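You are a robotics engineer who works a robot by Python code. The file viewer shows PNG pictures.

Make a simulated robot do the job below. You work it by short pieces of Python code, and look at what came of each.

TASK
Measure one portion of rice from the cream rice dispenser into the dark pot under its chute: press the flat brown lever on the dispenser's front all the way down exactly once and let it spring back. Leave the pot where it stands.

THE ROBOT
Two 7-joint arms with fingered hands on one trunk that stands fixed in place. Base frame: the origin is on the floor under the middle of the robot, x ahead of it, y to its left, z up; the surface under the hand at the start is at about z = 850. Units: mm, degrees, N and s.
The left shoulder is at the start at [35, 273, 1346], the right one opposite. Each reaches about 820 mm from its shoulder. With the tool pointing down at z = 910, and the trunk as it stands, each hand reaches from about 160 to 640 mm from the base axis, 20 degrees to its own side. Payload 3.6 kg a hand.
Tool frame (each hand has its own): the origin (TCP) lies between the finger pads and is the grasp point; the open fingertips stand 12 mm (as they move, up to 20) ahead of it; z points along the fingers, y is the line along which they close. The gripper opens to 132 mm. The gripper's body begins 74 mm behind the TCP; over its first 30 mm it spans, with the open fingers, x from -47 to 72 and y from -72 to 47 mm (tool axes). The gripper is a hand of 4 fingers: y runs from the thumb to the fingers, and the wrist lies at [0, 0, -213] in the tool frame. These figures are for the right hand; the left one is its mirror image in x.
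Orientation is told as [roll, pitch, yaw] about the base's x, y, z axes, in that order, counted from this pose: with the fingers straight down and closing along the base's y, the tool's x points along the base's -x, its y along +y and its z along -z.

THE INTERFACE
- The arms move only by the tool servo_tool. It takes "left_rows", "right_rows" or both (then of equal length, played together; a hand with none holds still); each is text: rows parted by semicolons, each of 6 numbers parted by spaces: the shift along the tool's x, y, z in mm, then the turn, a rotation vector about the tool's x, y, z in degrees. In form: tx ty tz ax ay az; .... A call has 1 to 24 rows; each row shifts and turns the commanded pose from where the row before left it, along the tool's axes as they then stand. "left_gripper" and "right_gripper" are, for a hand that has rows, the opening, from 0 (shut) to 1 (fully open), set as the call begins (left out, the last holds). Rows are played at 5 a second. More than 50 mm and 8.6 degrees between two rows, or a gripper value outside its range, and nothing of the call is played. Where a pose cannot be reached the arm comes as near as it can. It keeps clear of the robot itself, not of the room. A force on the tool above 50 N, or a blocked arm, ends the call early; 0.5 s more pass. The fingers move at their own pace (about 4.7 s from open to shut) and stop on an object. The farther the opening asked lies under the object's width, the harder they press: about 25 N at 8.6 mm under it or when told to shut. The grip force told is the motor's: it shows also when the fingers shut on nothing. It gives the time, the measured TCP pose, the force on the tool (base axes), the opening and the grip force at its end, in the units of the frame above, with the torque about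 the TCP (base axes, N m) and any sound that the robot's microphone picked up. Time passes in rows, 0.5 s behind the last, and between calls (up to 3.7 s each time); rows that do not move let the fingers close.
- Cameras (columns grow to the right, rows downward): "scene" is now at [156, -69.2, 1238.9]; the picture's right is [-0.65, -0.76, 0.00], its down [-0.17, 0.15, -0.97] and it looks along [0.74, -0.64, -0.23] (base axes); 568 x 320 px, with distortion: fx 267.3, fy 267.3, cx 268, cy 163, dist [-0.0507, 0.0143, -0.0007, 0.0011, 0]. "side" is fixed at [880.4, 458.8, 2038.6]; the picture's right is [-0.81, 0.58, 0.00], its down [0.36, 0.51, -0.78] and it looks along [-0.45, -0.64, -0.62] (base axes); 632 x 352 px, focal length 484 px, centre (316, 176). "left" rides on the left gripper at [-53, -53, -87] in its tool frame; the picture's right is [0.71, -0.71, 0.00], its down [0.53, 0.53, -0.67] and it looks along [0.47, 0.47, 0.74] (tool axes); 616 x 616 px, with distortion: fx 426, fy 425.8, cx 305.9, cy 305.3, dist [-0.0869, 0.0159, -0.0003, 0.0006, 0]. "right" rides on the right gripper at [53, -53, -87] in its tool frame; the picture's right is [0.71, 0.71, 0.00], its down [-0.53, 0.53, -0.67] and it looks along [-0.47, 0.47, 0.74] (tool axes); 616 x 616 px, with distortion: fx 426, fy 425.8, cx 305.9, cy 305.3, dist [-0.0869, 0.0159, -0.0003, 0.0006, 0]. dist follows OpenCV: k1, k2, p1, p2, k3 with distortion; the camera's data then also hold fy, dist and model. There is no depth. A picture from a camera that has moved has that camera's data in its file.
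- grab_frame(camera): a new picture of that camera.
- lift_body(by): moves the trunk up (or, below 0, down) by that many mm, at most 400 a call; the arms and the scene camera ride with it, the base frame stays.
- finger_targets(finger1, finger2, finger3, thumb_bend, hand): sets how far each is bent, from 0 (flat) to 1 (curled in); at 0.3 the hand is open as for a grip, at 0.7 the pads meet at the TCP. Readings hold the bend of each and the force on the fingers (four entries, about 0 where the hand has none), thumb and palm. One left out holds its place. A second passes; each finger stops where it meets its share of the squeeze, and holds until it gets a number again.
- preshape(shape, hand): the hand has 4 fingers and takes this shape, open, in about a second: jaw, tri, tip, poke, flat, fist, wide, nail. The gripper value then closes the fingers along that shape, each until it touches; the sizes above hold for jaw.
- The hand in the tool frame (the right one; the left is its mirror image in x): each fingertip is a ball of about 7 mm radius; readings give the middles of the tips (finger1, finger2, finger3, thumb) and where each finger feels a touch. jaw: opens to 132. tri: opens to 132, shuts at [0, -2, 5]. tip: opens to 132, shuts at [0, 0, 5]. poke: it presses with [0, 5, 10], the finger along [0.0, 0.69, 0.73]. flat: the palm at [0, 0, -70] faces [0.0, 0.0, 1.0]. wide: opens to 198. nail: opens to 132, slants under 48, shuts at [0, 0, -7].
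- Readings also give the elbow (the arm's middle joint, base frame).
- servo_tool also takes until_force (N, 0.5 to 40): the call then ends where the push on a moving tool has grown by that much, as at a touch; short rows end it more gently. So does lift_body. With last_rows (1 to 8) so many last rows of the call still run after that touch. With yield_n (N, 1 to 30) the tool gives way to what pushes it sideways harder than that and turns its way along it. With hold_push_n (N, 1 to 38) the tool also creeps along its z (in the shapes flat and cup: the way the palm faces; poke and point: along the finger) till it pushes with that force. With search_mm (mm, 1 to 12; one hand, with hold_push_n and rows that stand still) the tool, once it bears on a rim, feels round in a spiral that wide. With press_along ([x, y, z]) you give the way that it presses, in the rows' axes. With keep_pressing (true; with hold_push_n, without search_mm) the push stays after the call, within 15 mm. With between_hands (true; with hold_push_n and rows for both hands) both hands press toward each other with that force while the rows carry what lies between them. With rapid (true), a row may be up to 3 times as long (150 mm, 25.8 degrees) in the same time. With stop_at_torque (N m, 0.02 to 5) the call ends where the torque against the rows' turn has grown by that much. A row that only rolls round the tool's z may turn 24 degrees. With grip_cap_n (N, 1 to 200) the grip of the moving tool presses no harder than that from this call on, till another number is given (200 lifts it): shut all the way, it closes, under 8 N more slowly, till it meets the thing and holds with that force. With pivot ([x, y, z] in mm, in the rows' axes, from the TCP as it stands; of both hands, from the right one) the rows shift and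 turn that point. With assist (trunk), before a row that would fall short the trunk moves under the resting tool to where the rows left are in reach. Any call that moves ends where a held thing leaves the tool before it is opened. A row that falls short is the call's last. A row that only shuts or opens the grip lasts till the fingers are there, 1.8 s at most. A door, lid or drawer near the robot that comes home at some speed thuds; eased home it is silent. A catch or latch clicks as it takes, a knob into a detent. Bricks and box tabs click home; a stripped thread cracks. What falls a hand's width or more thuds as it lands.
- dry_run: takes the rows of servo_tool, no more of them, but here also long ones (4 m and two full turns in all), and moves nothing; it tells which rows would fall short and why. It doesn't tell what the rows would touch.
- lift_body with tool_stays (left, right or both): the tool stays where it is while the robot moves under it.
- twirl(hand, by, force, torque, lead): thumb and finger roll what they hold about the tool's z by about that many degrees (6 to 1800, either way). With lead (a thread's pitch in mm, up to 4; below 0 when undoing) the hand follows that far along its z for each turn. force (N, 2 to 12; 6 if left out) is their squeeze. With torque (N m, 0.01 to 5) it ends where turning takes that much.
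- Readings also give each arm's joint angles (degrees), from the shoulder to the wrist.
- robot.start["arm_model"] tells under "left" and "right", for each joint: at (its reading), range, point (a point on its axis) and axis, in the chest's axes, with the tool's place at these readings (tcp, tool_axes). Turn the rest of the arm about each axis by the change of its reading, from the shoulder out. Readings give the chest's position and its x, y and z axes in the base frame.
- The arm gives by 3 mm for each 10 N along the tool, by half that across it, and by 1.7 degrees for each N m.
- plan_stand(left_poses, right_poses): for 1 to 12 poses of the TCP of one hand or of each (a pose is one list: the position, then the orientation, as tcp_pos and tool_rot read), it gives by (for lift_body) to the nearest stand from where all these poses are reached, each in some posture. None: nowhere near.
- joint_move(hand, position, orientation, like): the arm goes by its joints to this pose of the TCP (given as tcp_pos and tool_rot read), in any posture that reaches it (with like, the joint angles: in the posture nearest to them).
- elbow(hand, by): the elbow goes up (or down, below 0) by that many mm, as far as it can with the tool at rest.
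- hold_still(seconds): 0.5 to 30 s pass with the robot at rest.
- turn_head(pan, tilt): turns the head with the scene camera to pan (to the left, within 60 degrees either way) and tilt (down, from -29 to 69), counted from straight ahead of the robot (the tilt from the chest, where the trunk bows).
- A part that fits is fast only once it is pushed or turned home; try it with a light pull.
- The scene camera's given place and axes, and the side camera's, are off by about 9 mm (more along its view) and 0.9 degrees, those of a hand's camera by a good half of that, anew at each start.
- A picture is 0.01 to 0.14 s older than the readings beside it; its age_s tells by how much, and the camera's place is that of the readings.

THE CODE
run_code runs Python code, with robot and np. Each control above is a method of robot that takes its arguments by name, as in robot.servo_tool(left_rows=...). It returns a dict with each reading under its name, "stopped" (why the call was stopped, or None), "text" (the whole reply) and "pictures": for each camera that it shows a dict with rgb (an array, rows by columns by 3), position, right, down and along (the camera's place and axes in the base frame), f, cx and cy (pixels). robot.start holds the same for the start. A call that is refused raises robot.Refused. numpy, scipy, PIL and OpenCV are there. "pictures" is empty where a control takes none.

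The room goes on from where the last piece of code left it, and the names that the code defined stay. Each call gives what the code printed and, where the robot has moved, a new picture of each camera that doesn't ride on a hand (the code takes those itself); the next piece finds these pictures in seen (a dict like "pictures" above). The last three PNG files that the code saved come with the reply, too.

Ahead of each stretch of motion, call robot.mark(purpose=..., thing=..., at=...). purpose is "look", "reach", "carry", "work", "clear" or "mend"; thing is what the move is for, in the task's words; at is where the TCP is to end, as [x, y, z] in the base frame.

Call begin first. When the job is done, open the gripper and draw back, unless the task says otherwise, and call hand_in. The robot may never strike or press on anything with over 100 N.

Request:
begin()

```text
The code runs in /workdir/runs/start0.
t: 0.0
left_tcp_pos: [290.9, -4.9, 1444.8]
left_tool_rot: [0.0, 0.1, 0.0]
left_contact_force: [-1.2, -0.6, -0.1]
left_ft_torque: [-0.03, -0.03, -0.01]
left_opening: 132.1
left_gripper_force: 0.0
left_shape: jaw
left_bend: [0.3, 0.3, 0.3, 0.3]
left_finger forces: [0.1, 0.0, 0.0, 0.0, 0.0, 0.0]
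left_fingertips: [[-72.9, 0.6, 5.0], [-0.3, 73.7, 5.0], [72.9, -0.3, 4.7], [0.4, -72.7, 4.4]]
left_joint angles: [131.7, 33.4, -68.1, 82.8, -46.6, 104.7, -2.1]
left_elbow: [257.3, 270.4, 1565.2]
right_tcp_pos: [334.0, -500.9, 1434.7]
right_tool_rot: [-0.2, 0.0, 0.0]
right_contact_force: [0.8, -0.1, 0.2]
right_ft_torque: [0.04, -0.05, -0.04]
right_opening: 132.0
right_gripper_force: 0.1
right_shape: jaw
right_bend: [0.3, 0.3, 0.3, 0.3]
right_finger forces: [0.1, 0.1, 0.1, 0.0, 0.1, 0.0]
right_fingertips: [[71.9, -0.2, 5.8], [0.4, 71.3, 4.1], [-72.0, 0.4, 4.7], [0.2, -73.1, 4.7]]
right_joint angles: [123.5, 16.6, 85.4, 84.7, 57.8, 114.1, 2.7]
right_elbow: [299.6, -248.5, 1517.5]
trunk travel left (down, up): [-590.0, 86.0]
chest position: [1.9, 0.6, 1313.4]
chest axes: [[1.0, 0.0, -0.0026], [0.0, 1.0, 0.0], [0.0026, 0.0, 1.0]]
head pan, tilt: [-40.9, 13.0]
at 0 s; pictures: scene, side
```

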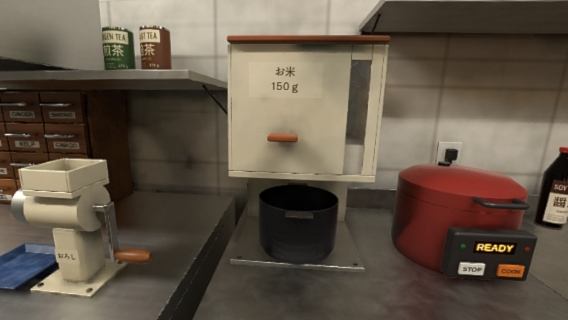

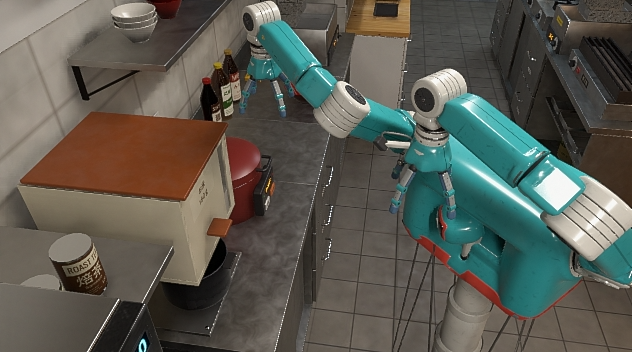

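```python
from PIL import Image
import cv2
print(robot.start.keys())
P=robot.start['pictures']
for k,v in P.items():
    print(k,{a:b for a,b in v.items() if a!='rgb'})
print(robot.start['arm_model'])
def up(rgb,box,s,name):
    x0,y0,x1,y1=box
    im=Image.fromarray(rgb[y0:y1,x0:x1]).resize(((x1-x0)*s,(y1-y0)*s),Image.BICUBIC)
    im.save(name)
up(P['scene']['rgb'],(210,20,410,290),4,'a.png')
up(P['side']['rgb'],(130,100,290,350),4,'b.png')
r=robot.grab_frame(camera='left'); L0=r['pictures']['left']
r=robot.grab_frame(camera='right'); R0=r['pictures']['right']
print({a:b for a,b in L0.items() if a!='rgb'})
print({a:b for a,b in R0.items() if a!='rgb'})
Image.fromarray(np.hstack([L0['rgb'],R0['rgb']])).save('c.png')
```

```text
dict_keys(['stopped', 'text', 't', 'left_tcp_pos', 'left_tool_rot', 'left_contact_force', 'left_ft_torque', 'left_opening', 'left_gripper_force', 'left_shape', 'left_bend', 'left_finger forces', 'left_fingertips', 'left_joint angles', 'left_elbow', 'right_tcp_pos', 'right_tool_rot', 'right_contact_force', 'right_ft_torque', 'right_opening', 'right_gripper_force', 'right_shape', 'right_bend', 'right_finger forces', 'right_fingertips', 'right_joint angles', 'right_elbow', 'trunk travel left (down, up)', 'chest position', 'chest axes', 'head pan, tilt', 'pictures', 'arm_model'])
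scene {'position': array([ 156. ,  -69.2, 1238.9]), 'right': array([-6.546e-01, -7.560e-01,  5.000e-04]), 'down': array([-0.1707,  0.1472, -0.9743]), 'along': array([ 0.7364, -0.6378, -0.2254]), 'f': 267.3, 'cx': 268.0, 'cy': 163.0, 'fy': 267.3, 'dist': array([-0.0507,  0.0143, -0.0007,  0.0011,  0.    ]), 'model': 'radial', 'age_s': 0.037}
right {'position': array([ 280.8, -555.1, 1522.9]), 'right': array([-0.707 ,  0.7072, -0.0029]), 'down': array([0.5253, 0.5279, 0.6673]), 'along': array([ 0.4735,  0.4703, -0.7448]), 'f': 426.0, 'cx': 305.9, 'cy': 305.3, 'fy': 425.8, 'dist': array([-0.0869,  0.0159, -0.0003,  0.0006,  0.    ]), 'model': 'radial', 'age_s': 0.046}
left {'position': array([ 343.4,  -58.7, 1532.3]), 'right': array([-7.070e-01, -7.072e-01,  5.000e-04]), 'down': array([-0.525 ,  0.5251,  0.6698]), 'along': array([-0.4739,  0.4733, -0.7426]), 'f': 426.0, 'cx': 305.9, 'cy': 305.3, 'fy': 425.8, 'dist': array([-0.0869,  0.0159, -0.0003,  0.0006,  0.    ]), 'model': 'radial', 'age_s': 0.019}
side {'position': array([ 880.4,  458.8, 2038.6]), 'right': array([-0.8145,  0.5802,  0.    ]), 'down': array([ 0.3618,  0.5079, -0.7818]), 'along': array([-0.4536, -0.6368, -0.6236]), 'f': 483.6, 'cx': 316.0, 'cy': 176.0, 'age_s': 0.035}
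{'left': {'at': [131.68, 33.39, -68.07, 82.76, -46.58, 104.7, -2.13], 'range': [[-66.0, 170.0], [-23.0, 147.0], [-147.0, 147.0], [2.0, 144.0], [-164.0, 164.0], [-115.0, 115.0], [-172.0, 172.0]], 'point': [[19.0, 214.6, 1.5], [33.9, 272.8, 33.5], [101.0, 280.0, 98.4], [255.9, 268.3, 254.6], [280.2, 185.1, 297.4], [287.1, -4.2, 347.1], [287.3, -4.2, 292.1]], 'axis': [[0.0002, -0.9553, -0.2955], [-0.6655, -0.2207, 0.713], [-0.7167, -0.0779, -0.693], [0.6952, -0.1583, -0.7012], [-0.0356, 0.9667, -0.2535], [0.9993, 0.0374, 0.0021], [-0.0021, -0.0002, 1.0]], 'slides': [False, False, False, False, False, False, False], 'tcp': [287.6, -4.1, 134.2], 'tool_axes': [[-1.0, -0.0002, -0.0021], [-0.0002, 1.0, 0.0002], [0.0021, 0.0002, -1.0]]}, 'right': {'at': [123.51, 16.61, 85.39, 84.66, 57.82, 114.1, 2.66], 'range': [[-66.0, 170.0], [-23.0, 147.0], [-147.0, 147.0], [2.0, 144.0], [-164.0, 164.0], [-115.0, 115.0], [-172.0, 172.0]], 'point': [[19.0, -214.5, 1.5], [35.7, -273.3, 31.3], [113.7, -257.2, 80.5], [294.6, -246.6, 205.8], [322.7, -323.0, 257.9], [330.8, -501.3, 338.5], [331.1, -501.5, 283.5]], 'axis': [[-0.0002, -0.9553, 0.2955], [0.5527, -0.2464, -0.7961], [0.8333, 0.1728, 0.5251], [0.5516, -0.3223, -0.7693], [0.0414, -0.9106, 0.4112], [0.9989, 0.0472, 0.0041], [0.0042, -0.0029, -1.0]], 'slides': [False, False, False, False, False, False, False], 'tcp': [331.7, -501.9, 125.6], 'tool_axes': [[-1.0, -0.0008, -0.0042], [-0.0008, 1.0, -0.0029], [0.0042, -0.0029, -1.0]]}}
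{'position': array([ 343.4,  -58.7, 1532.3]), 'right': array([-7.070e-01, -7.072e-01,  5.000e-04]), 'down': array([-0.525 ,  0.5251,  0.6698]), 'along': array([-0.4739,  0.4733, -0.7426]), 'f': 426.0, 'cx': 305.9, 'cy': 305.3, 'fy': 425.8, 'dist': array([-0.0869,  0.0159, -0.0003,  0.0006,  0.    ]), 'model': 'radial', 'age_s': 0.019}
{'position': array([ 280.8, -555.1, 1522.9]), 'right': array([-0.707 ,  0.7072, -0.0029]), 'down': array([0.5253, 0.5279, 0.6673]), 'along': array([ 0.4735,  0.4703, -0.7448]), 'f': 426.0, 'cx': 305.9, 'cy': 305.3, 'fy': 425.8, 'dist': array([-0.0869,  0.0159, -0.0003,  0.0006,  0.    ]), 'model': 'radial', 'age_s': 0.046}
at 0 s; pictures: a.png, b.png, c.png
```

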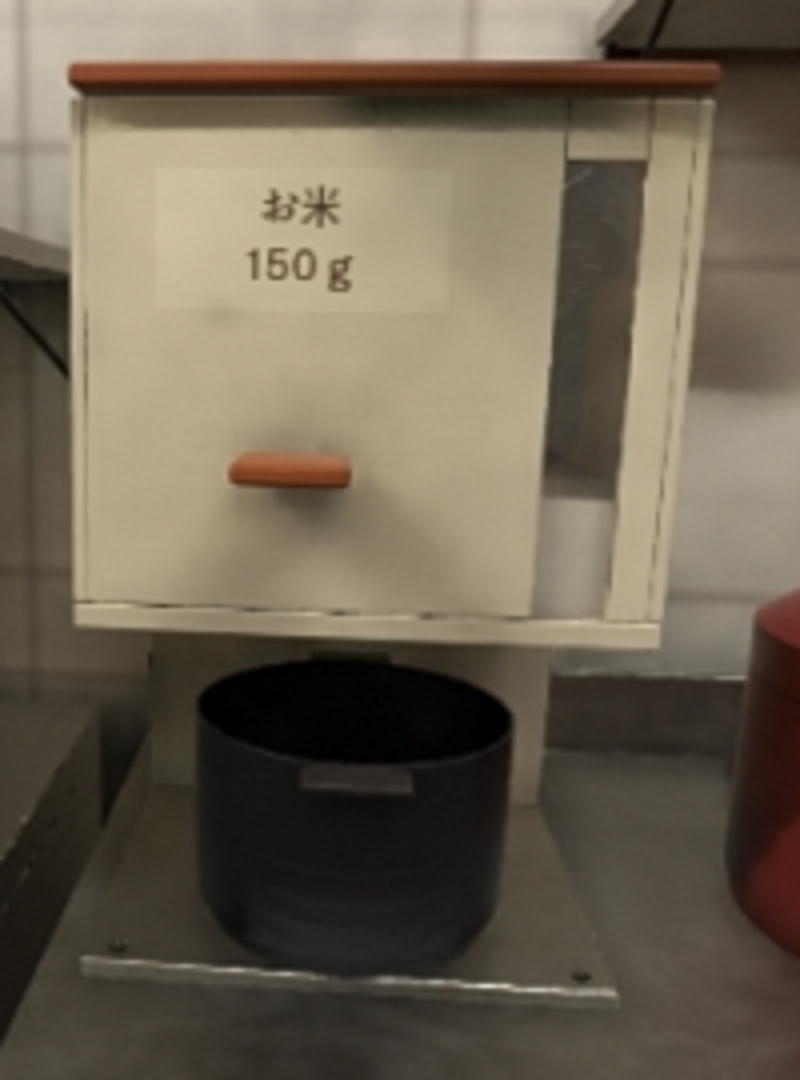

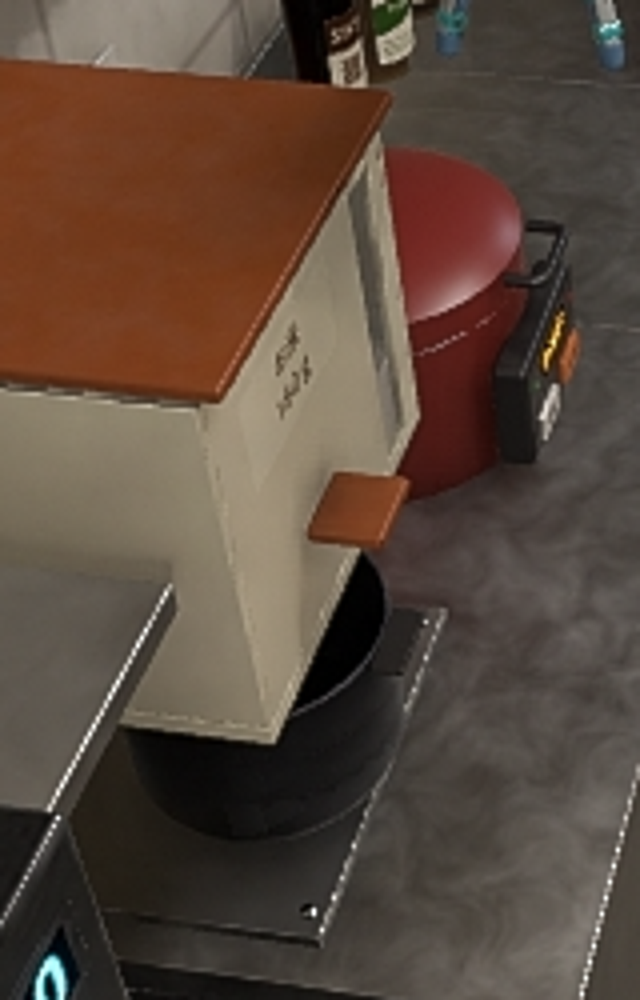

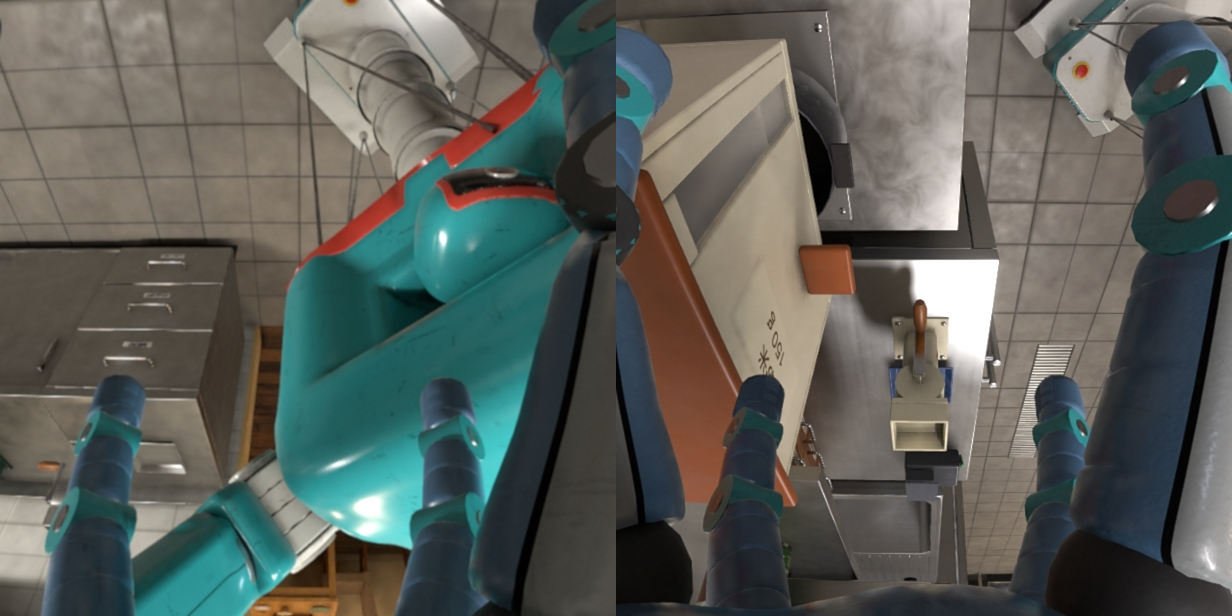

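```python
up(P['scene']['rgb'],(255,120,310,155),16,'a.png')
up(P['side']['rgb'],(195,205,245,250),16,'b.png')
up(R0['rgb'],(170,230,260,310),10,'c.png')
```

```text
at 0 s; pictures: a.png, b.png, c.png
```

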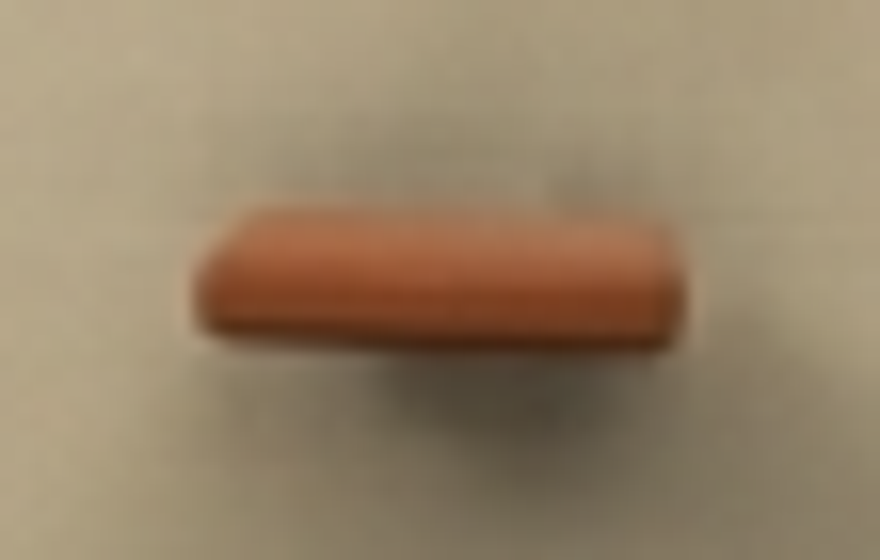

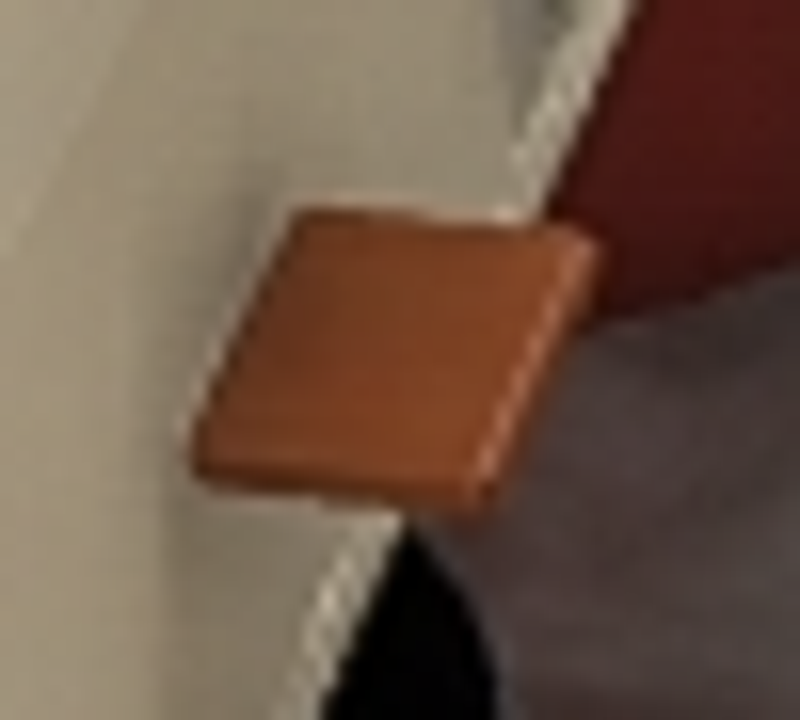

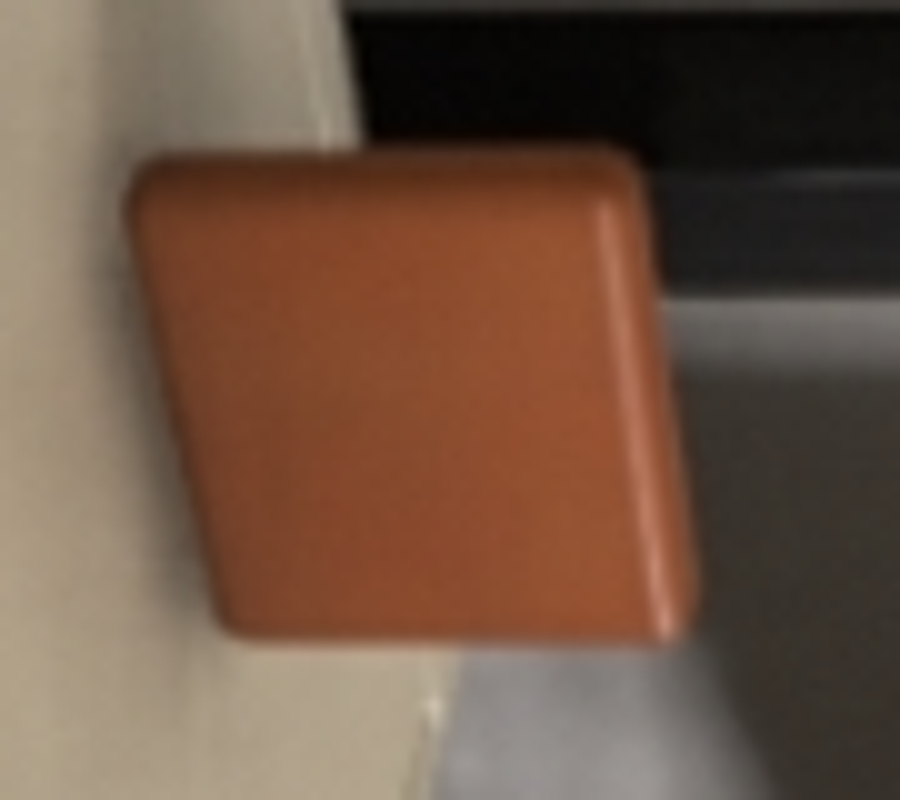

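```python
def ray(c,u,v):
    K=np.array([[c['f'],0,c['cx']],[0,c.get('fy',c['f']),c['cy']],[0,0,1.]])
    d=c.get('dist',np.zeros(5))
    p=cv2.undistortPoints(np.array([[[u,v]]],float),K,np.array(d,float))[0,0]
    w=p[0]*c['right']+p[1]*c['down']+c['along']
    return np.array(c['position'],float),w/np.linalg.norm(w)
def proj(c,X):
    K=np.array([[c['f'],0,c['cx']],[0,c.get('fy',c['f']),c['cy']],[0,0,1.]])
    d=np.array(c.get('dist',np.zeros(5)),float)
    X=np.atleast_2d(np.array(X,float))-c['position']
    Xc=X@np.array([c['right'],c['down'],c['along']]).T
    return cv2.projectPoints(Xc,np.zeros(3),np.zeros(3),K,d)[0][:,0]
def tri(obs):
    A=np.zeros((3,3));b=np.zeros(3)
    rs=[ray(*o) for o in obs]
    for o,w in rs:
        M=np.eye(3)-np.outer(w,w);A+=M;b+=M@o
    X=np.linalg.solve(A,b)
    return X,[round(float(np.linalg.norm((np.eye(3)-np.outer(w,w))@(X-o))),1) for o,w in rs]
S,D=P['scene'],P['side']
sc=lambda x,y:(S,255+x/16-.5,120+y/16-.5)
sd=lambda x,y:(D,195+x/16-.5,205+y/16-.5)
rr=lambda x,y:(R0,170+x/10-.5,230+y/10-.5)
np.set_printoptions(precision=1,suppress=True)
C={'backL':(sc(250,210),sd(190,455),rr(222,640)),'backR':(sc(675,225),sd(297,205),rr(130,195)),
'frontL':(sc(195,275),sd(490,490),rr(690,642)),'frontR':(sc(685,290),sd(595,232),rr(630,190))}
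for k,o in C.items():
    print(k,tri(o),tri(o[:2]),tri([o[0],o[2]]))
sc2=lambda x,y:(S,210+x/4-.5,20+y/4-.5)
sd2=lambda x,y:(D,130+x/4-.5,100+y/4-.5)
print('lid L',tri([sc2(68,64),sd2(222,393),(R0,797-616,503)]))
print('lid R',tri([sc2(722,63),sd2(392,91),(R0,645-616,172)]))
print('bot L',tri([sc2(73,627),sd2(276,744)]))
print('bot R',tri([sc2(660,647),sd2(420,425),(R0,786-616,40)]))
print('plate L',tri([sc2(82,957),sd2(322,935),(R0,851-616,219)]))
print('plate R',tri([sc2(617,990),sd2(446,608),(R0,828-616,12)]))
print('pot handle',tri([sc2(356,780),sd2(402,657),(R0,843-616,165)]))
```

```text
backL (array([ 589.7, -431.7, 1161.4]), [19.1, 18.3, 2.3]) (array([ 590.9, -434.4, 1160.5]), [18.6, 18.6]) (array([ 574.5, -435.9, 1176.1]), [1.6, 1.6])
backR (array([ 549. , -472.8, 1160.2]), [17.6, 17.0, 2.9]) (array([ 550.9, -475.6, 1159.9]), [17.2, 17.2]) (array([ 535.1, -474.9, 1174.3]), [1.0, 1.0])
frontL (array([ 554.5, -394.2, 1160.7]), [17.0, 16.3, 3.3]) (array([ 556.7, -397.5, 1159.8]), [16.5, 16.5]) (array([ 541.3, -398.6, 1173.7]), [1.0, 1.0])
frontR (array([ 512.2, -436.6, 1159.8]), [16.1, 15.7, 3.3]) (array([ 514.4, -440. , 1159.1]), [15.7, 15.7]) (array([ 500.4, -439.4, 1172.6]), [1.2, 1.2])
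lid L (array([ 641.8, -362.7, 1356. ]), [17.4, 17.8, 4.7])
lid R (array([ 420.3, -587.5, 1350.1]), [15.8, 16.0, 1.1])
bot L (array([ 662.1, -370.9, 1061.7]), [16.7, 16.7])
bot R (array([ 431. , -597.9, 1053.8]), [20.3, 21.4, 3.7])
plate L (array([ 659.9, -369.2,  848.7]), [16.8, 14.6, 7.1])
plate R (array([ 431.7, -598.2,  841.5]), [16.4, 16.8, 7.4])
pot handle (array([ 529.6, -464.1,  978.9]), [22.4, 22.2, 5.8])
at 0 s; pictures: none, as the robot has not moved
```

```python
from scipy.spatial.transform import Rotation as Rot
from PIL import ImageDraw
R_0=np.diag([-1.,1,-1])
def Rm(rpy): return Rot.from_euler('xyz',rpy,degrees=True).as_matrix()@R_0
def rpy(R): return Rot.from_matrix(R@R_0.T).as_euler('xyz',degrees=True)
st=robot.start
tips={}
for h in ['left','right']:
    tips[h]=np.array(st[h+'_tcp_pos'])+np.array(st[h+'_fingertips'])@Rm(st[h+'_tool_rot']).T
    print(h,tips[h],proj(D,tips[h]))
def mark(c,box,s,pts,name):
    x0,y0,x1,y1=box
    im=Image.fromarray(c['rgb'][y0:y1,x0:x1]).resize(((x1-x0)*s,(y1-y0)*s),Image.BICUBIC)
    d=ImageDraw.Draw(im)
    for u,v in proj(c,pts):
        x,y=(u+.5-x0)*s,(v+.5-y0)*s
        d.ellipse([x-3,y-3,x+3,y+3],outline=(255,255,0))
    im.save(name)
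mark(D,(225,50,305,130),10,tips['right'],'a.png')
mark(D,(375,140,475,240),8,tips['left'],'b.png')
mark(R0,(0,0,616,616),2,tips['right'],'c.png')
```

```text
left [[ 363.8   -4.3 1439.7]
 [ 291.2   68.8 1439.8]
 [ 218.    -5.2 1440.2]
 [ 290.5  -77.6 1440.4]] [[397.5 200.7]
 [454.  206.9]
 [450.9 172.2]
 [399.3 167. ]]
right [[ 262.1 -501.1 1428.9]
 [ 333.6 -429.6 1430.4]
 [ 406.  -500.5 1430. ]
 [ 333.8 -574.  1430.3]] [[295.7  86.8]
 [287.6 105.7]
 [247.7 102.6]
 [258.   83.1]]
at 0 s; pictures: a.png, b.png, c.png
```

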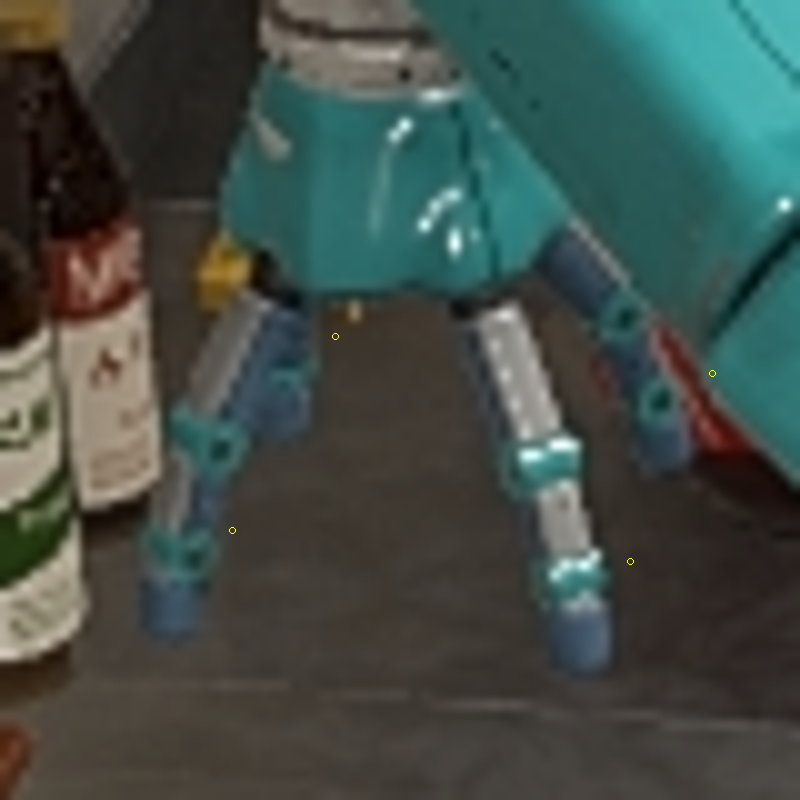

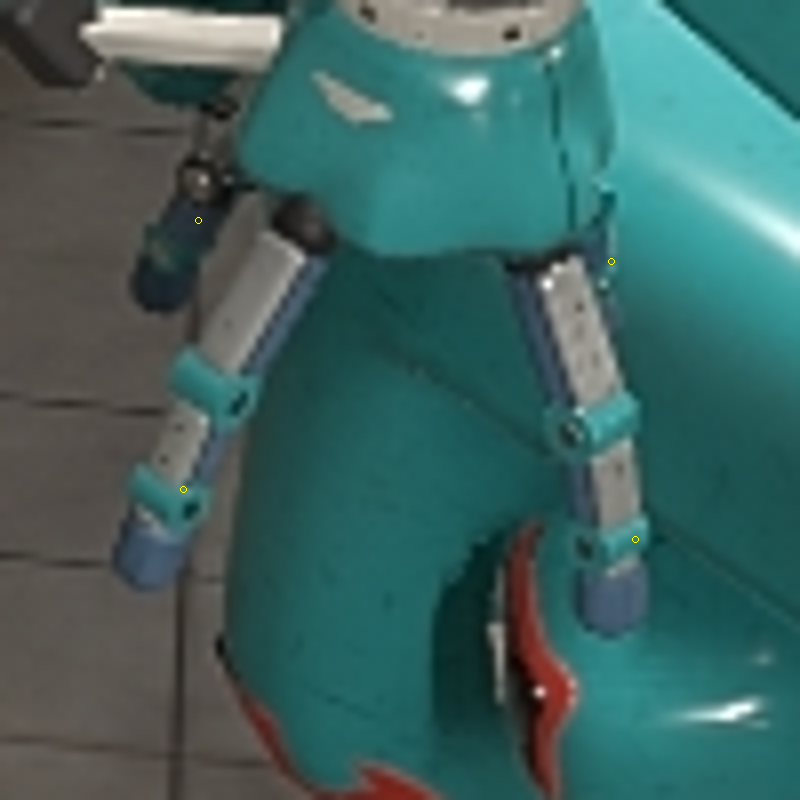

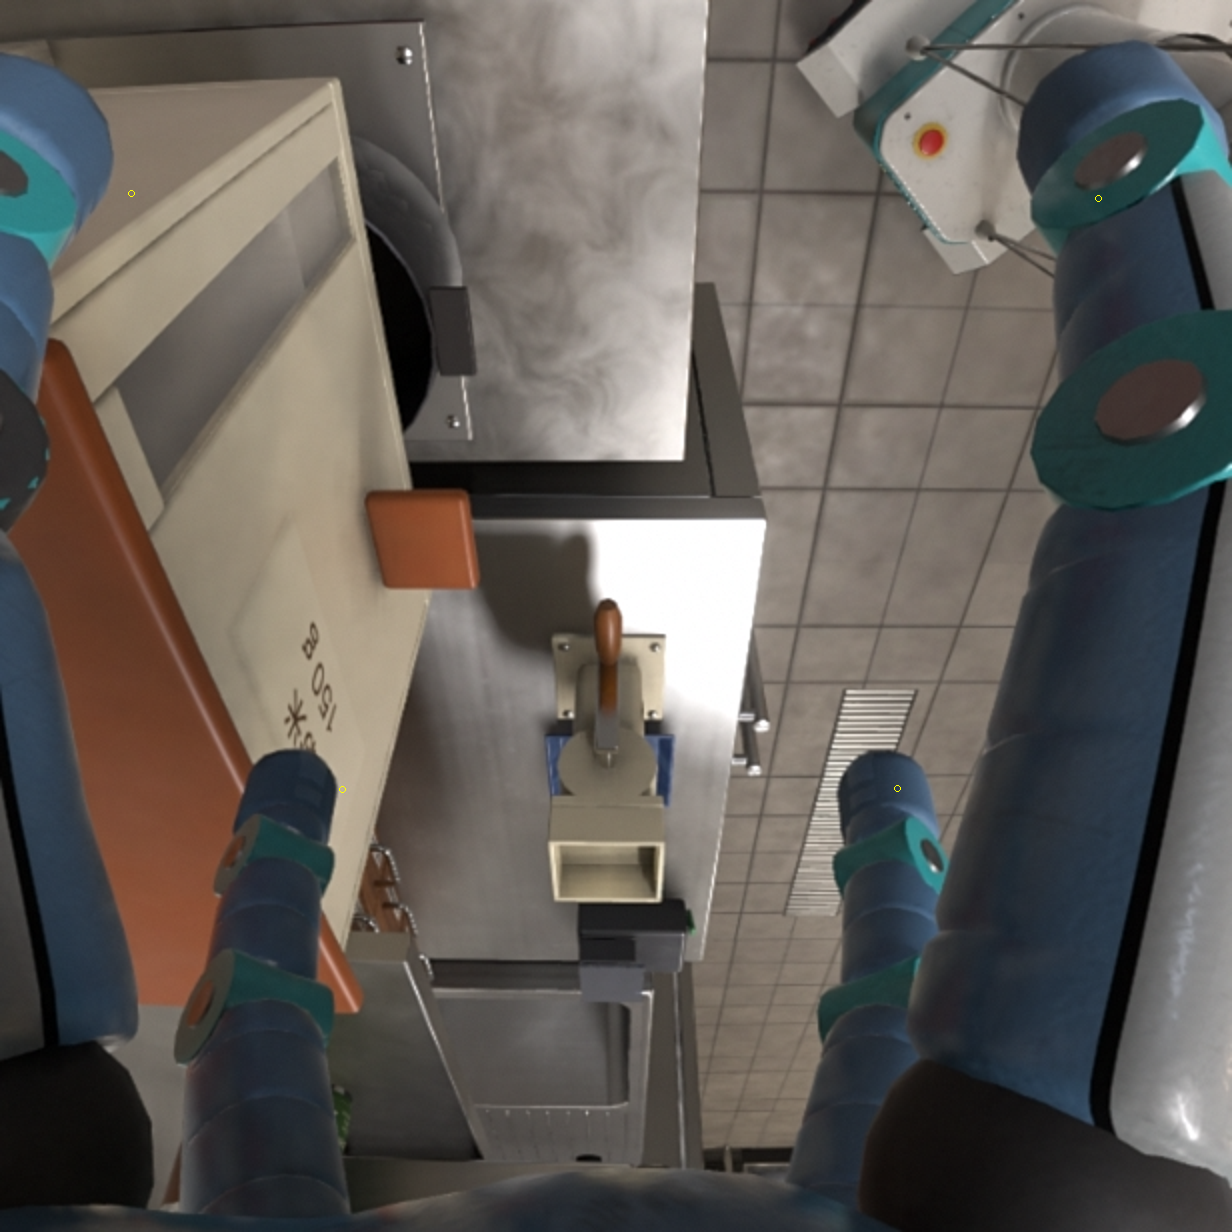

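```python
from scipy.optimize import least_squares
cams={'S':S,'D':D,'R':R0}
def nm(c): return [k for k,v in cams.items() if v is c][0]
pts={k:list(v) for k,v in C.items()}
r2=lambda x,y:(R0,x/2-.5,y/2-.5)
pts['lidL']=[sc2(68,64),sd2(222,393),r2(355,1011)]
pts['lidR']=[sc2(722,63),sd2(392,91),r2(50,345)]
pts['botL']=[sc2(73,627),sd2(276,744),r2(431,597)]
pts['botR']=[sc2(660,647),sd2(420,425),r2(340,79)]
pts['plL']=[sc2(82,957),sd2(322,935),r2(470,440)]
pts['plR']=[sc2(617,990),sd2(446,608),r2(421,23)]
pts['scL']=[sc2(118,945),sd2(309,911),r2(453,422)]
pts['scR']=[sc2(582,976),r2(404,56)]
known=[]
for X,(x,y) in zip(tips['right'],[(664,447),(583,645),(172,612),(281,414)]):
    known.append((X,(D,225+x/10-.5,50+y/10-.5),0.8))
for X,(x,y) in zip(tips['left'][[0,1,3]],[(146,560),(611,603),(160,286)]):
    known.append((X,(D,375+x/8-.5,140+y/8-.5),0.8))
for X,(x,y),s in zip(tips['right'],[(1112,135),(884,797),(290,797),(18,145)],[10,4,4,10]):
    known.append((X,r2(x,y),s))
def adj(c,p):
    c=dict(c);Q=Rot.from_rotvec(p[3:],degrees=True).as_matrix()
    c['position']=c['position']+p[:3]
    for k in['right','down','along']:c[k]=Q@c[k]
    return c
names=list(pts)
sig={'S':[6]*3+[.6]*3,'D':[6]*3+[.6]*3,'R':[3.5]*3+[.35]*3}
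def res(x):
    cs={k:adj(cams[k],x[6*i:6*i+6]) for i,k in enumerate(cams)}
    out=[x[6*i:6*i+6]/np.array(sig[k]) for i,k in enumerate(cams)]
    Xs=dict(zip(names,x[18:].reshape(-1,3)))
    for n in names:
        for c,u,v in pts[n]: out.append((proj(cs[nm(c)],Xs[n])[0]-[u,v])/1.0)
    for X,(c,u,v),s in known: out.append((proj(cs[nm(c)],X)[0]-[u,v])/s)
    for a in['lid','bot','pl','sc','front','back']: out.append([(Xs[a+'L'][2]-Xs[a+'R'][2])/1.])
    return np.concatenate(out)
x0=np.concatenate([np.zeros(18)]+[tri(pts[n])[0] for n in names])
sol=least_squares(res,x0,loss='soft_l1')
print(sol.cost,sol.x[:18].reshape(3,6))
XS=dict(zip(names,sol.x[18:].reshape(-1,3)))
for n in names: print(n,XS[n])
for a in['lid','bot','pl','front','back']:
    d=XS[a+'L']-XS[a+'R'];print(a,np.linalg.norm(d),np.degrees(np.arctan2(d[1],d[0])))
print(sol.fun)
```

```text
13.899569131125336 [[-2.6  7.3 -3.4 -0.4  0.7  0.6]
 [-5.2 -6.2 -0.9 -0.5  0.5 -0.6]
 [ 1.5  8.8 -6.8 -0.1  0.  -0. ]]
backL [ 578.  -426.5 1168.2]
backR [ 537.1 -466.3 1168.1]
frontL [ 543.4 -389.9 1167.1]
frontR [ 501.9 -431.1 1167.2]
lidL [ 634.  -359.3 1358.5]
lidR [ 412.1 -578.2 1358.2]
botL [ 645.6 -364.2 1069.3]
botR [ 420.9 -589.  1069.3]
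plL [ 643.9 -365.4  860.9]
plR [ 420.8 -589.   860.8]
scL [ 640.8 -387.9  861.2]
scR [ 443.7 -585.5  861. ]
lid 311.7165680154673 44.62569237898583
bot 317.80534553849037 45.00182691673903
pl 315.90370210788257 45.056077065200064
front 58.49871866331024 44.853367868739085
back 57.094851174016476 44.28715018641929
[-0.4  1.2 -0.6 -0.7  1.1  1.1 -0.9 -1.  -0.1 -0.9  0.9 -1.   0.4  2.5
 -1.9 -0.2  0.1 -0.1 -0.7  0.4  0.1 -0.7 -0.  -0.1  0.1  0.2  0.8 -0.
 -0.2  0.2 -0.  -0.1  0.3  0.  -0.1  0.   0.  -0.2  0.5  0.6 -0.2 -0.
 -0.4 -0.2 -0.4 -0.2  0.1 -0.5  0.7 -0.1  0.8  0.6 -0.2  0.2  0.   0.
 -0.2  0.   0.1 -0.1 -0.5  0.3 -0.1 -2.   0.1 -0.   0.6  0.4 -0.4  0.3
  0.1  0.2  0.3 -0.2 -0.2 -0.1  0.1  0.1  0.1  0.6  0.3  0.1 -0.4  0.2
 -0.4 -0.6  0.2 -0.2 -0.7  0.6 -0.7 -0.5  0.5 -0.1 -0.2  0.2  0.5 -0.3
 -1.1  0.4  0.4 -0.1 -0.4  0.2  0.4 -0.   0.6 -0.   0.3 -0.3  0.3  0.
  0.1  0.1 -0.   0.1]
at 0 s; pictures: none, as the robot has not moved
```

```python
CS={k:adj(cams[k],sol.x[6*i:6*i+6]) for i,k in enumerate(cams)}
f=np.array([1,-1,0])/2**.5; lat=np.array([1,1,0])/2**.5; upv=np.array([0,0,1.])
lev_back=(XS['backL']+XS['backR'])/2; lev_front=(XS['frontL']+XS['frontR'])/2
def Rt(tilt):
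    a=np.radians(tilt)
    z=f*np.sin(a)-upv*np.cos(a); y=-f*np.cos(a)-upv*np.sin(a)
    return np.array([np.cross(y,z),y,z]).T
def rows_from(p0,Ra,poses):
    out=[];p,Rr=np.array(p0,float),Ra
    for q,Rq in poses:
        t=Rr.T@(q-p); a=Rot.from_matrix(Rr.T@Rq).as_rotvec(degrees=True)
        out.append(' '.join('%.3f'%v for v in list(t)+list(a))); p,Rr=q,Rq
    return '; '.join(out)
def path(p0,Ra,p1,Rb,n):
    rv=Rot.from_matrix(Ra.T@Rb).as_rotvec(); o=[]
    for i in range(1,n+1):
        s=(1-np.cos(np.pi*i/n))/2
        o.append((p0+(p1-p0)*s,Ra@Rot.from_rotvec(rv*s).as_matrix()))
    return o
Rg=Rt(45)
press=lev_back-f*30; press[2]=1168
tipo=np.array([0,5,10.])
pre=press+upv*30-Rg@tipo
print(press,pre,rpy(Rg))
p0=np.array(st['right_tcp_pos']);Ra=Rm(st['right_tool_rot'])
ps=path(p0,Ra,pre,Rg,14)
rows=rows_from(p0,Ra,ps+[(pre-upv*40,Rg),(pre-upv*80,Rg)])
print(rows)
print(robot.dry_run(right_rows=rows)['text'])
```

```text
[ 536.4 -425.2 1168. ] [ 533.9 -422.7 1208.6] [-45.   0.  45.]
-2.506 0.990 2.831 0.532 -0.222 -0.534; -7.386 2.930 8.352 1.569 -0.655 -1.574; -11.874 4.762 13.460 2.527 -1.056 -2.536; -15.734 6.420 17.899 3.359 -1.403 -3.371; -18.772 7.838 21.438 4.022 -1.680 -4.036; -20.848 8.944 23.890 4.484 -1.873 -4.499; -21.876 9.663 25.121 4.720 -1.972 -4.737; -21.822 9.924 25.066 4.720 -1.972 -4.737; -20.699 9.673 23.735 4.484 -1.873 -4.499; -18.563 8.882 21.212 4.022 -1.680 -4.036; -15.512 7.566 17.643 3.359 -1.403 -3.371; -11.684 5.783 13.224 2.527 -1.056 -2.536; -7.262 3.630 8.184 1.569 -0.655 -1.574; -2.464 1.239 2.769 0.532 -0.222 -0.534; 0.000 28.284 28.284 -0.000 0.000 0.000; 0.000 28.284 28.284 0.000 0.000 0.000
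right hand would fall short: row 9, 10, 11, 12, 13, 14, 15, 16 (row 9: the arm would meet the robot's body; short by 29.0 mm and 6.0 degrees; another posture of the arm reaches the last pose; with assist the robot looks for a place from which the rows are in reach)
right fingertips at the last pose, as now bent (base frame): [[485.0, -477.0, 1128.0], [500.0, -390.0, 1077.0], [587.0, -375.0, 1128.0], [573.0, -462.0, 1179.0]]
at 0 s; pictures: scene, side
```

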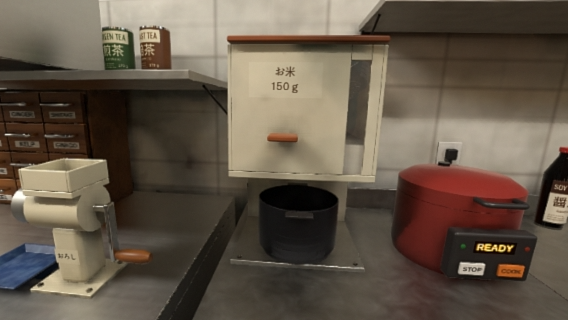

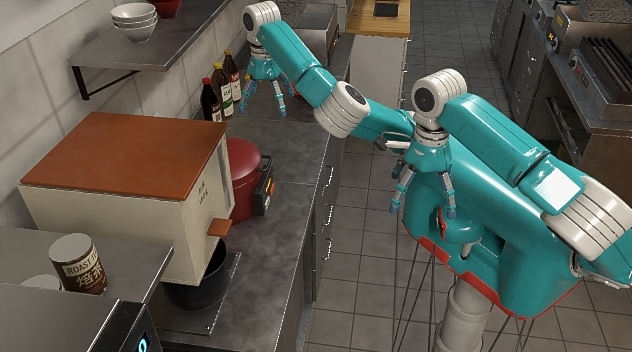

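```python
def Rgen(az,tilt,roll=0):
    ff=np.array([np.cos(np.radians(az)),np.sin(np.radians(az)),0]);a=np.radians(tilt)
    z=ff*np.sin(a)-upv*np.cos(a); y=-ff*np.cos(a)-upv*np.sin(a)
    return np.array([np.cross(y,z),y,z]).T@Rot.from_euler('z',roll,degrees=True).as_matrix()
hp=np.array([[67,0,-35],[-67,0,-35],[0,67,-35],[0,-44,-45],[44,-44,-74],[-44,-44,-74],[53,-53,-87]],float)
for az in [-45,-35,-25,-15,0]:
  for tilt in [35,45,55]:
    for roll in [0]:
        Rq=Rgen(az,tilt,roll); q=press+upv*30-Rq@tipo
        ps=path(p0,Ra,q,Rq,14)
        t=robot.dry_run(right_rows=rows_from(p0,Ra,ps+[(q-upv*45,Rq),(q-upv*90,Rq)]))['text'].split('\n')[0]
        print(az,tilt,roll,'clear',714-(q+hp@Rq.T)@f,t[:170])
```

```text
-45 35 0 clear [ 55.8  55.8 110.7  25.5  42.1  42.1  42.2] right hand would fall short: row 9, 10, 11, 12, 13, 14, 15, 16 (row 9: the arm would meet the robot's body; short by 7.0 mm and 1.0 degrees; another posture of the arm re
-45 45 0 clear [ 62.4  62.4 109.7  38.3  58.8  58.8  61.7] right hand would fall short: row 9, 10, 11, 12, 13, 14, 15, 16 (row 9: the arm would meet the robot's body; short by 29.0 mm and 6.0 degrees; another posture of the arm r
-45 55 0 clear [ 68.1  68.1 106.5  51.   74.8  74.8  80.3] right hand would fall short: row 8, 9, 10, 11, 12, 13, 14, 15, 16 (row 8: the arm would meet the robot's body; short by 14.0 mm and 3.0 degrees; another posture of the ar
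-35 35 0 clear [ 43.8  67.1 109.5  25.6  34.4  49.6  32.9] right hand would fall short: row 10, 11, 12, 13, 14, 15, 16 (row 10: the arm would meet the robot's body; short by 26.0 mm and 5.0 degrees; another posture of the arm rea
-35 45 0 clear [ 50.3  73.6 108.6  38.3  50.8  66.1  52. ] right hand would fall short: row 9, 10, 11, 12, 13, 15, 16 (row 9: the arm would meet the robot's body; short by 19.0 mm and 4.0 degrees; another posture of the arm reach
-35 55 0 clear [ 55.9  79.2 105.4  50.8  66.5  81.8  70.4] right hand would fall short: row 8, 9, 10, 11, 12, 13, 14, 15, 16 (row 8: the arm would meet the robot's body; short by 5.0 mm and 1.0 degrees; another posture of the arm
-25 35 0 clear [ 31.6  77.4 106.1  26.   26.6  56.7  23.6] right hand would fall short: row 10, 11, 12, 13, 14, 15, 16 (row 10: the arm would meet the robot's body; short by 9.0 mm and 2.0 degrees; another posture of the arm reac
-25 45 0 clear [ 37.7  83.6 105.2  38.1  42.3  72.4  41.9] right hand would fall short: row 9, 10, 11, 12, 13, 14, 15, 16 (row 9: the arm would meet the robot's body; short by 4.0 mm and 1.0 degrees; another posture of the arm re
-25 55 0 clear [ 43.1  88.9 102.1  50.   57.3  87.4  59.4] right hand would fall short: row 9, 10, 11, 12, 13, 14, 15, 16 (row 9: the arm would meet the robot's body; short by 22.0 mm and 6.0 degrees; another posture of the arm r
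-15 35 0 clear [ 19.4  86.4 100.4  26.6  19.   63.   14.6] right hand would fall short: row 11, 12, 13, 14, 15, 16 (row 11: the arm would meet the robot's body; short by 8.0 mm and 2.0 degrees; another posture of the arm reaches 
-15 45 0 clear [25.1 92.1 99.6 37.7 33.5 77.5 31.5] right hand would fall short: row 10, 11, 12, 13, 14, 15, 16 (row 10: the arm would meet the robot's body; short by 8.0 mm and 2.0 degrees; another posture of the arm reac
-15 55 0 clear [30.  97.  96.8 48.8 47.3 91.3 47.6] right hand would fall short: row 10, 11, 12, 13, 14, 15, 16 (row 10: the arm would meet the robot's body; short by 28.0 mm and 8.0 degrees; another posture of the arm rea
0 35 0 clear [ 2.1 96.8 88.2 28.   8.6 70.9  2.3] right hand would fall short: row 16 (row 16: the arm would meet the robot's body; short by 46.0 mm and 0.0 degrees; another posture of the arm reaches the last pose; with
0 45 0 clear [  6.7 101.5  87.6  37.1  20.5  82.7  16.1] right hand would fall short: row 15, 16 (row 15: the arm would meet the robot's body; short by 23.0 mm and 0.0 degrees; another posture of the arm reaches the last pose; 
0 55 0 clear [ 10.7 105.5  85.3  46.1  31.7  94.   29.3] right hand would fall short: row 15, 16 (row 15: the arm would meet the robot's body; short by 42.0 mm and 0.0 degrees; another posture of the arm reaches the last pose;
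at 0 s; pictures: scene, side
```

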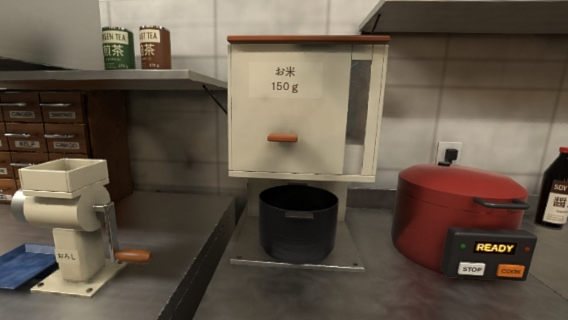

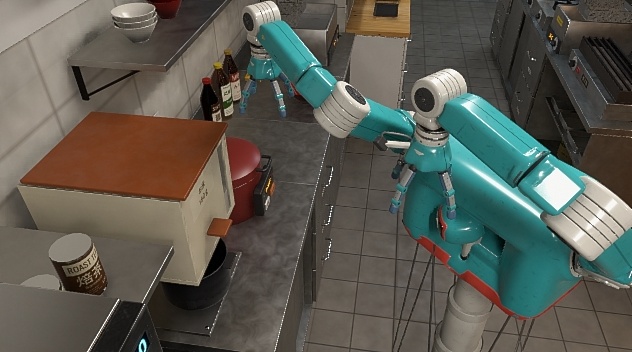

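```python
AM=st['arm_model']['right']
at=np.array(AM['at']);rng=np.array(AM['range']);PT=np.array(AM['point']);AX=np.array(AM['axis']);AX/=np.linalg.norm(AX,axis=1)[:,None]
chest=np.array(st['chest position']);CA=np.array(st['chest axes']).T
T0=np.array(AM['tool_axes']).T
def fk(q,dz=0):
    Rr=np.eye(3);t=np.zeros(3);J=[]
    for i in range(7):
        J.append(Rr@PT[i]+t)
        Q=Rot.from_rotvec(AX[i]*np.radians(q[i]-at[i])).as_matrix()
        t=t+Rr@(PT[i]-Q@PT[i]);Rr=Rr@Q
    c=chest+[0,0,dz]
    return CA@(Rr@np.array(AM['tcp'])+t)+c,CA@Rr@T0,np.array(J)@CA.T+c
q0=np.array(st['right_joint angles'])
print(fk(q0))
def ik(p,Rq,qi,j3=None,dz=0):
    def r(q):
        a,b,_=fk(q,dz)
        o=[a-p,Rot.from_matrix(b.T@Rq).as_rotvec(degrees=True)*3]
        o.append([(q[2]-j3)*1] if j3 is not None else (q-qi)*0.01)
        return np.concatenate(o)
    s=least_squares(r,np.clip(qi,rng[:,0]+.01,rng[:,1]-.01),bounds=(rng[:,0],rng[:,1]))
    return s.x,s.cost
print('start')
q=q0.copy()
for j3 in range(85,-100,-15):
    q,c=ik(p0,Ra,q,j3);print(j3,q,round(c,1),fk(q)[2][3])
q=q0.copy()
for j3 in range(85,148,15):
    q,c=ik(p0,Ra,q,j3);print(j3,q,round(c,1),fk(q)[2][3])
print('goal')
q=q0.copy()
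for j3 in range(145,-147,-15):
    q,c=ik(pre,Rg,q,j3);print(j3,q,round(c,1),fk(q)[2][3])
print(robot.plan_stand(right_poses=[list(pre)+list(rpy(Rg)),list(pre-upv*90)+list(rpy(Rg))])['text'])
```

```text
(array([ 333.8, -501.2, 1438. ]), array([[-1.,  0.,  0.],
       [ 0.,  1., -0.],
       [-0., -0., -1.]]), array([[  20.9, -213.9, 1314.9],
       [  37.7, -272.7, 1344.6],
       [ 115.8, -256.6, 1393.6],
       [ 297.1, -246. , 1518.4],
       [ 325.3, -322.4, 1570.4],
       [ 333.5, -500.7, 1650.9],
       [ 333.7, -500.9, 1595.9]]))
start
85 [122.8  16.3  85.   85.3  58.3 114.2   2.2] 0.0 [ 299.4 -245.3 1514.7]
70 [120.4  15.5  81.7  86.9  60.3 115.    0.2] 81.5 [ 306.  -244.  1503.9]
55 [118.9  14.7  79.5  88.4  61.6 115.   -1.2] 352.8 [ 310.2 -241.5 1496.2]
40 [117.4  14.   77.4  89.8  62.7 115.   -2.4] 816.8 [ 314.  -239.4 1488.7]
25 [116.   13.3  75.4  91.1  63.8 115.   -3.5] 1475.3 [ 317.5 -237.5 1481.5]
10 [114.6  12.7  73.5  92.3  64.7 115.   -4.5] 2329.8 [ 320.7 -235.9 1474.3]
-5 [113.3  12.1  71.7  93.5  65.6 115.   -5.4] 3381.2 [ 323.7 -234.6 1467.3]
-20 [111.9  11.6  69.9  94.5  66.4 115.   -6.3] 4630.7 [ 326.5 -233.4 1460.4]
-35 [110.6  11.1  68.2  95.6  67.1 115.   -7. ] 6078.9 [ 329.1 -232.4 1453.6]
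-50 [109.3  10.6  66.5  96.5  67.8 115.   -7.8] 7726.4 [ 331.6 -231.6 1446.8]
-65 [108.1  10.2  64.8  97.5  68.5 115.   -8.4] 9573.9 [ 333.8 -230.9 1440. ]
-80 [106.8   9.8  63.2  98.3  69.1 115.   -9. ] 11621.7 [ 335.9 -230.4 1433.3]
-95 [105.6   9.5  61.6  99.2  69.7 115.   -9.6] 13870.3 [ 337.9 -230.  1426.7]
85 [122.8  16.3  85.   85.3  58.3 114.2   2.2] 0.0 [ 299.4 -245.3 1514.7]
100 [134.8  16.9 100.   85.3  47.8 103.2  10.9] 0.0 [ 260.5 -233.6 1561.9]
115 [146.6  20.8 115.   85.   35.5  93.8  21.6] 0.0 [ 213.  -240.9 1604.1]
130 [157.8  28.4 130.   84.6  20.6  86.7  34.9] 0.0 [ 160.1 -269.1 1636.2]
145 [167.8  39.6 145.   84.1   2.7  83.4  50.8] 0.0 [ 108.6 -318.6 1650.9]
goal
145 [130.5 -10.3 145.  109.6  97.   24.2 -34.2] 0.0 [ 268.4  -99.7 1467. ]
130 [121.1 -19.6 130.  110.1 101.6  37.6 -30. ] 0.0 [ 273.4  -76.1 1408.2]
115 [113.6 -23.  119.  109.7 103.7  46.5 -27.4] 14.4 [ 278.6  -73.6 1372.6]
100 [107.  -23.  109.5 108.1 104.8  55.1 -25.5] 123.6 [ 287.9  -82.6 1348.6]
85 [ 82.5 -23.   76.4 107.4 114.3  76.7 -17.7] 169.7 [ 296.1 -113.  1252.5]
70 [ 72.4 -23.   63.5 109.3 118.4  81.3 -13.3] 40.6 [ 287.1 -123.6 1212.4]
55 [ 65.9 -21.8  55.  110.2 120.9  84.5  -9.9] 0.0 [ 280.9 -135.  1187.4]
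40 [ 56.1 -13.8  40.  109.8 128.4  94.9  -2.7] 0.0 [ 279.6 -181.3 1150.1]
25 [ 48.   -1.5  25.  109.3 140.2 106.1   8.4] 0.0 [ 275.7 -249.1 1122. ]
10 [ 43.   14.   11.  109.  157.  115.   24.5] 0.7 [ 268.  -330.7 1117.1]
-5 [ 40.9  20.3   5.1 109.6 164.  115.   32.4] 82.2 [ 259.7 -363.2 1118.5]
-20 [ 40.6  21.7   2.5 109.4 164.  115.   34.9] 326.1 [ 258.1 -369.5 1119.5]
-35 [ 40.3  23.2  -0.1 109.3 164.  115.   37.3] 756.2 [ 256.7 -375.8 1120.8]
-50 [ 40.1  24.6  -2.7 109.2 164.  115.   39.7] 1372.6 [ 255.4 -382.1 1122.4]
-65 [ 40.   26.   -5.3 109.  164.  115.   42.2] 2174.8 [ 254.1 -388.3 1124.3]
-80 [ 39.9  27.5  -8.  108.9 164.  115.   44.7] 3162.2 [ 253.  -394.5 1126.6]
-95 [ 39.9  29.  -10.8 108.8 164.  115.   47.2] 4334.1 [ 252.  -400.8 1129.3]
-110 [ 39.9  30.6 -13.6 108.8 164.  115.   49.9] 5689.2 [ 251.1 -407.1 1132.4]
-125 [ 40.1  32.2 -16.5 108.7 164.  115.   52.6] 7225.9 [ 250.2 -413.5 1135.9]
-140 [ 40.3  33.9 -19.7 108.7 164.  115.   55.5] 8941.9 [ 249.4 -420.1 1139.9]
by: 0.0
at 0 s; pictures: scene, side
```

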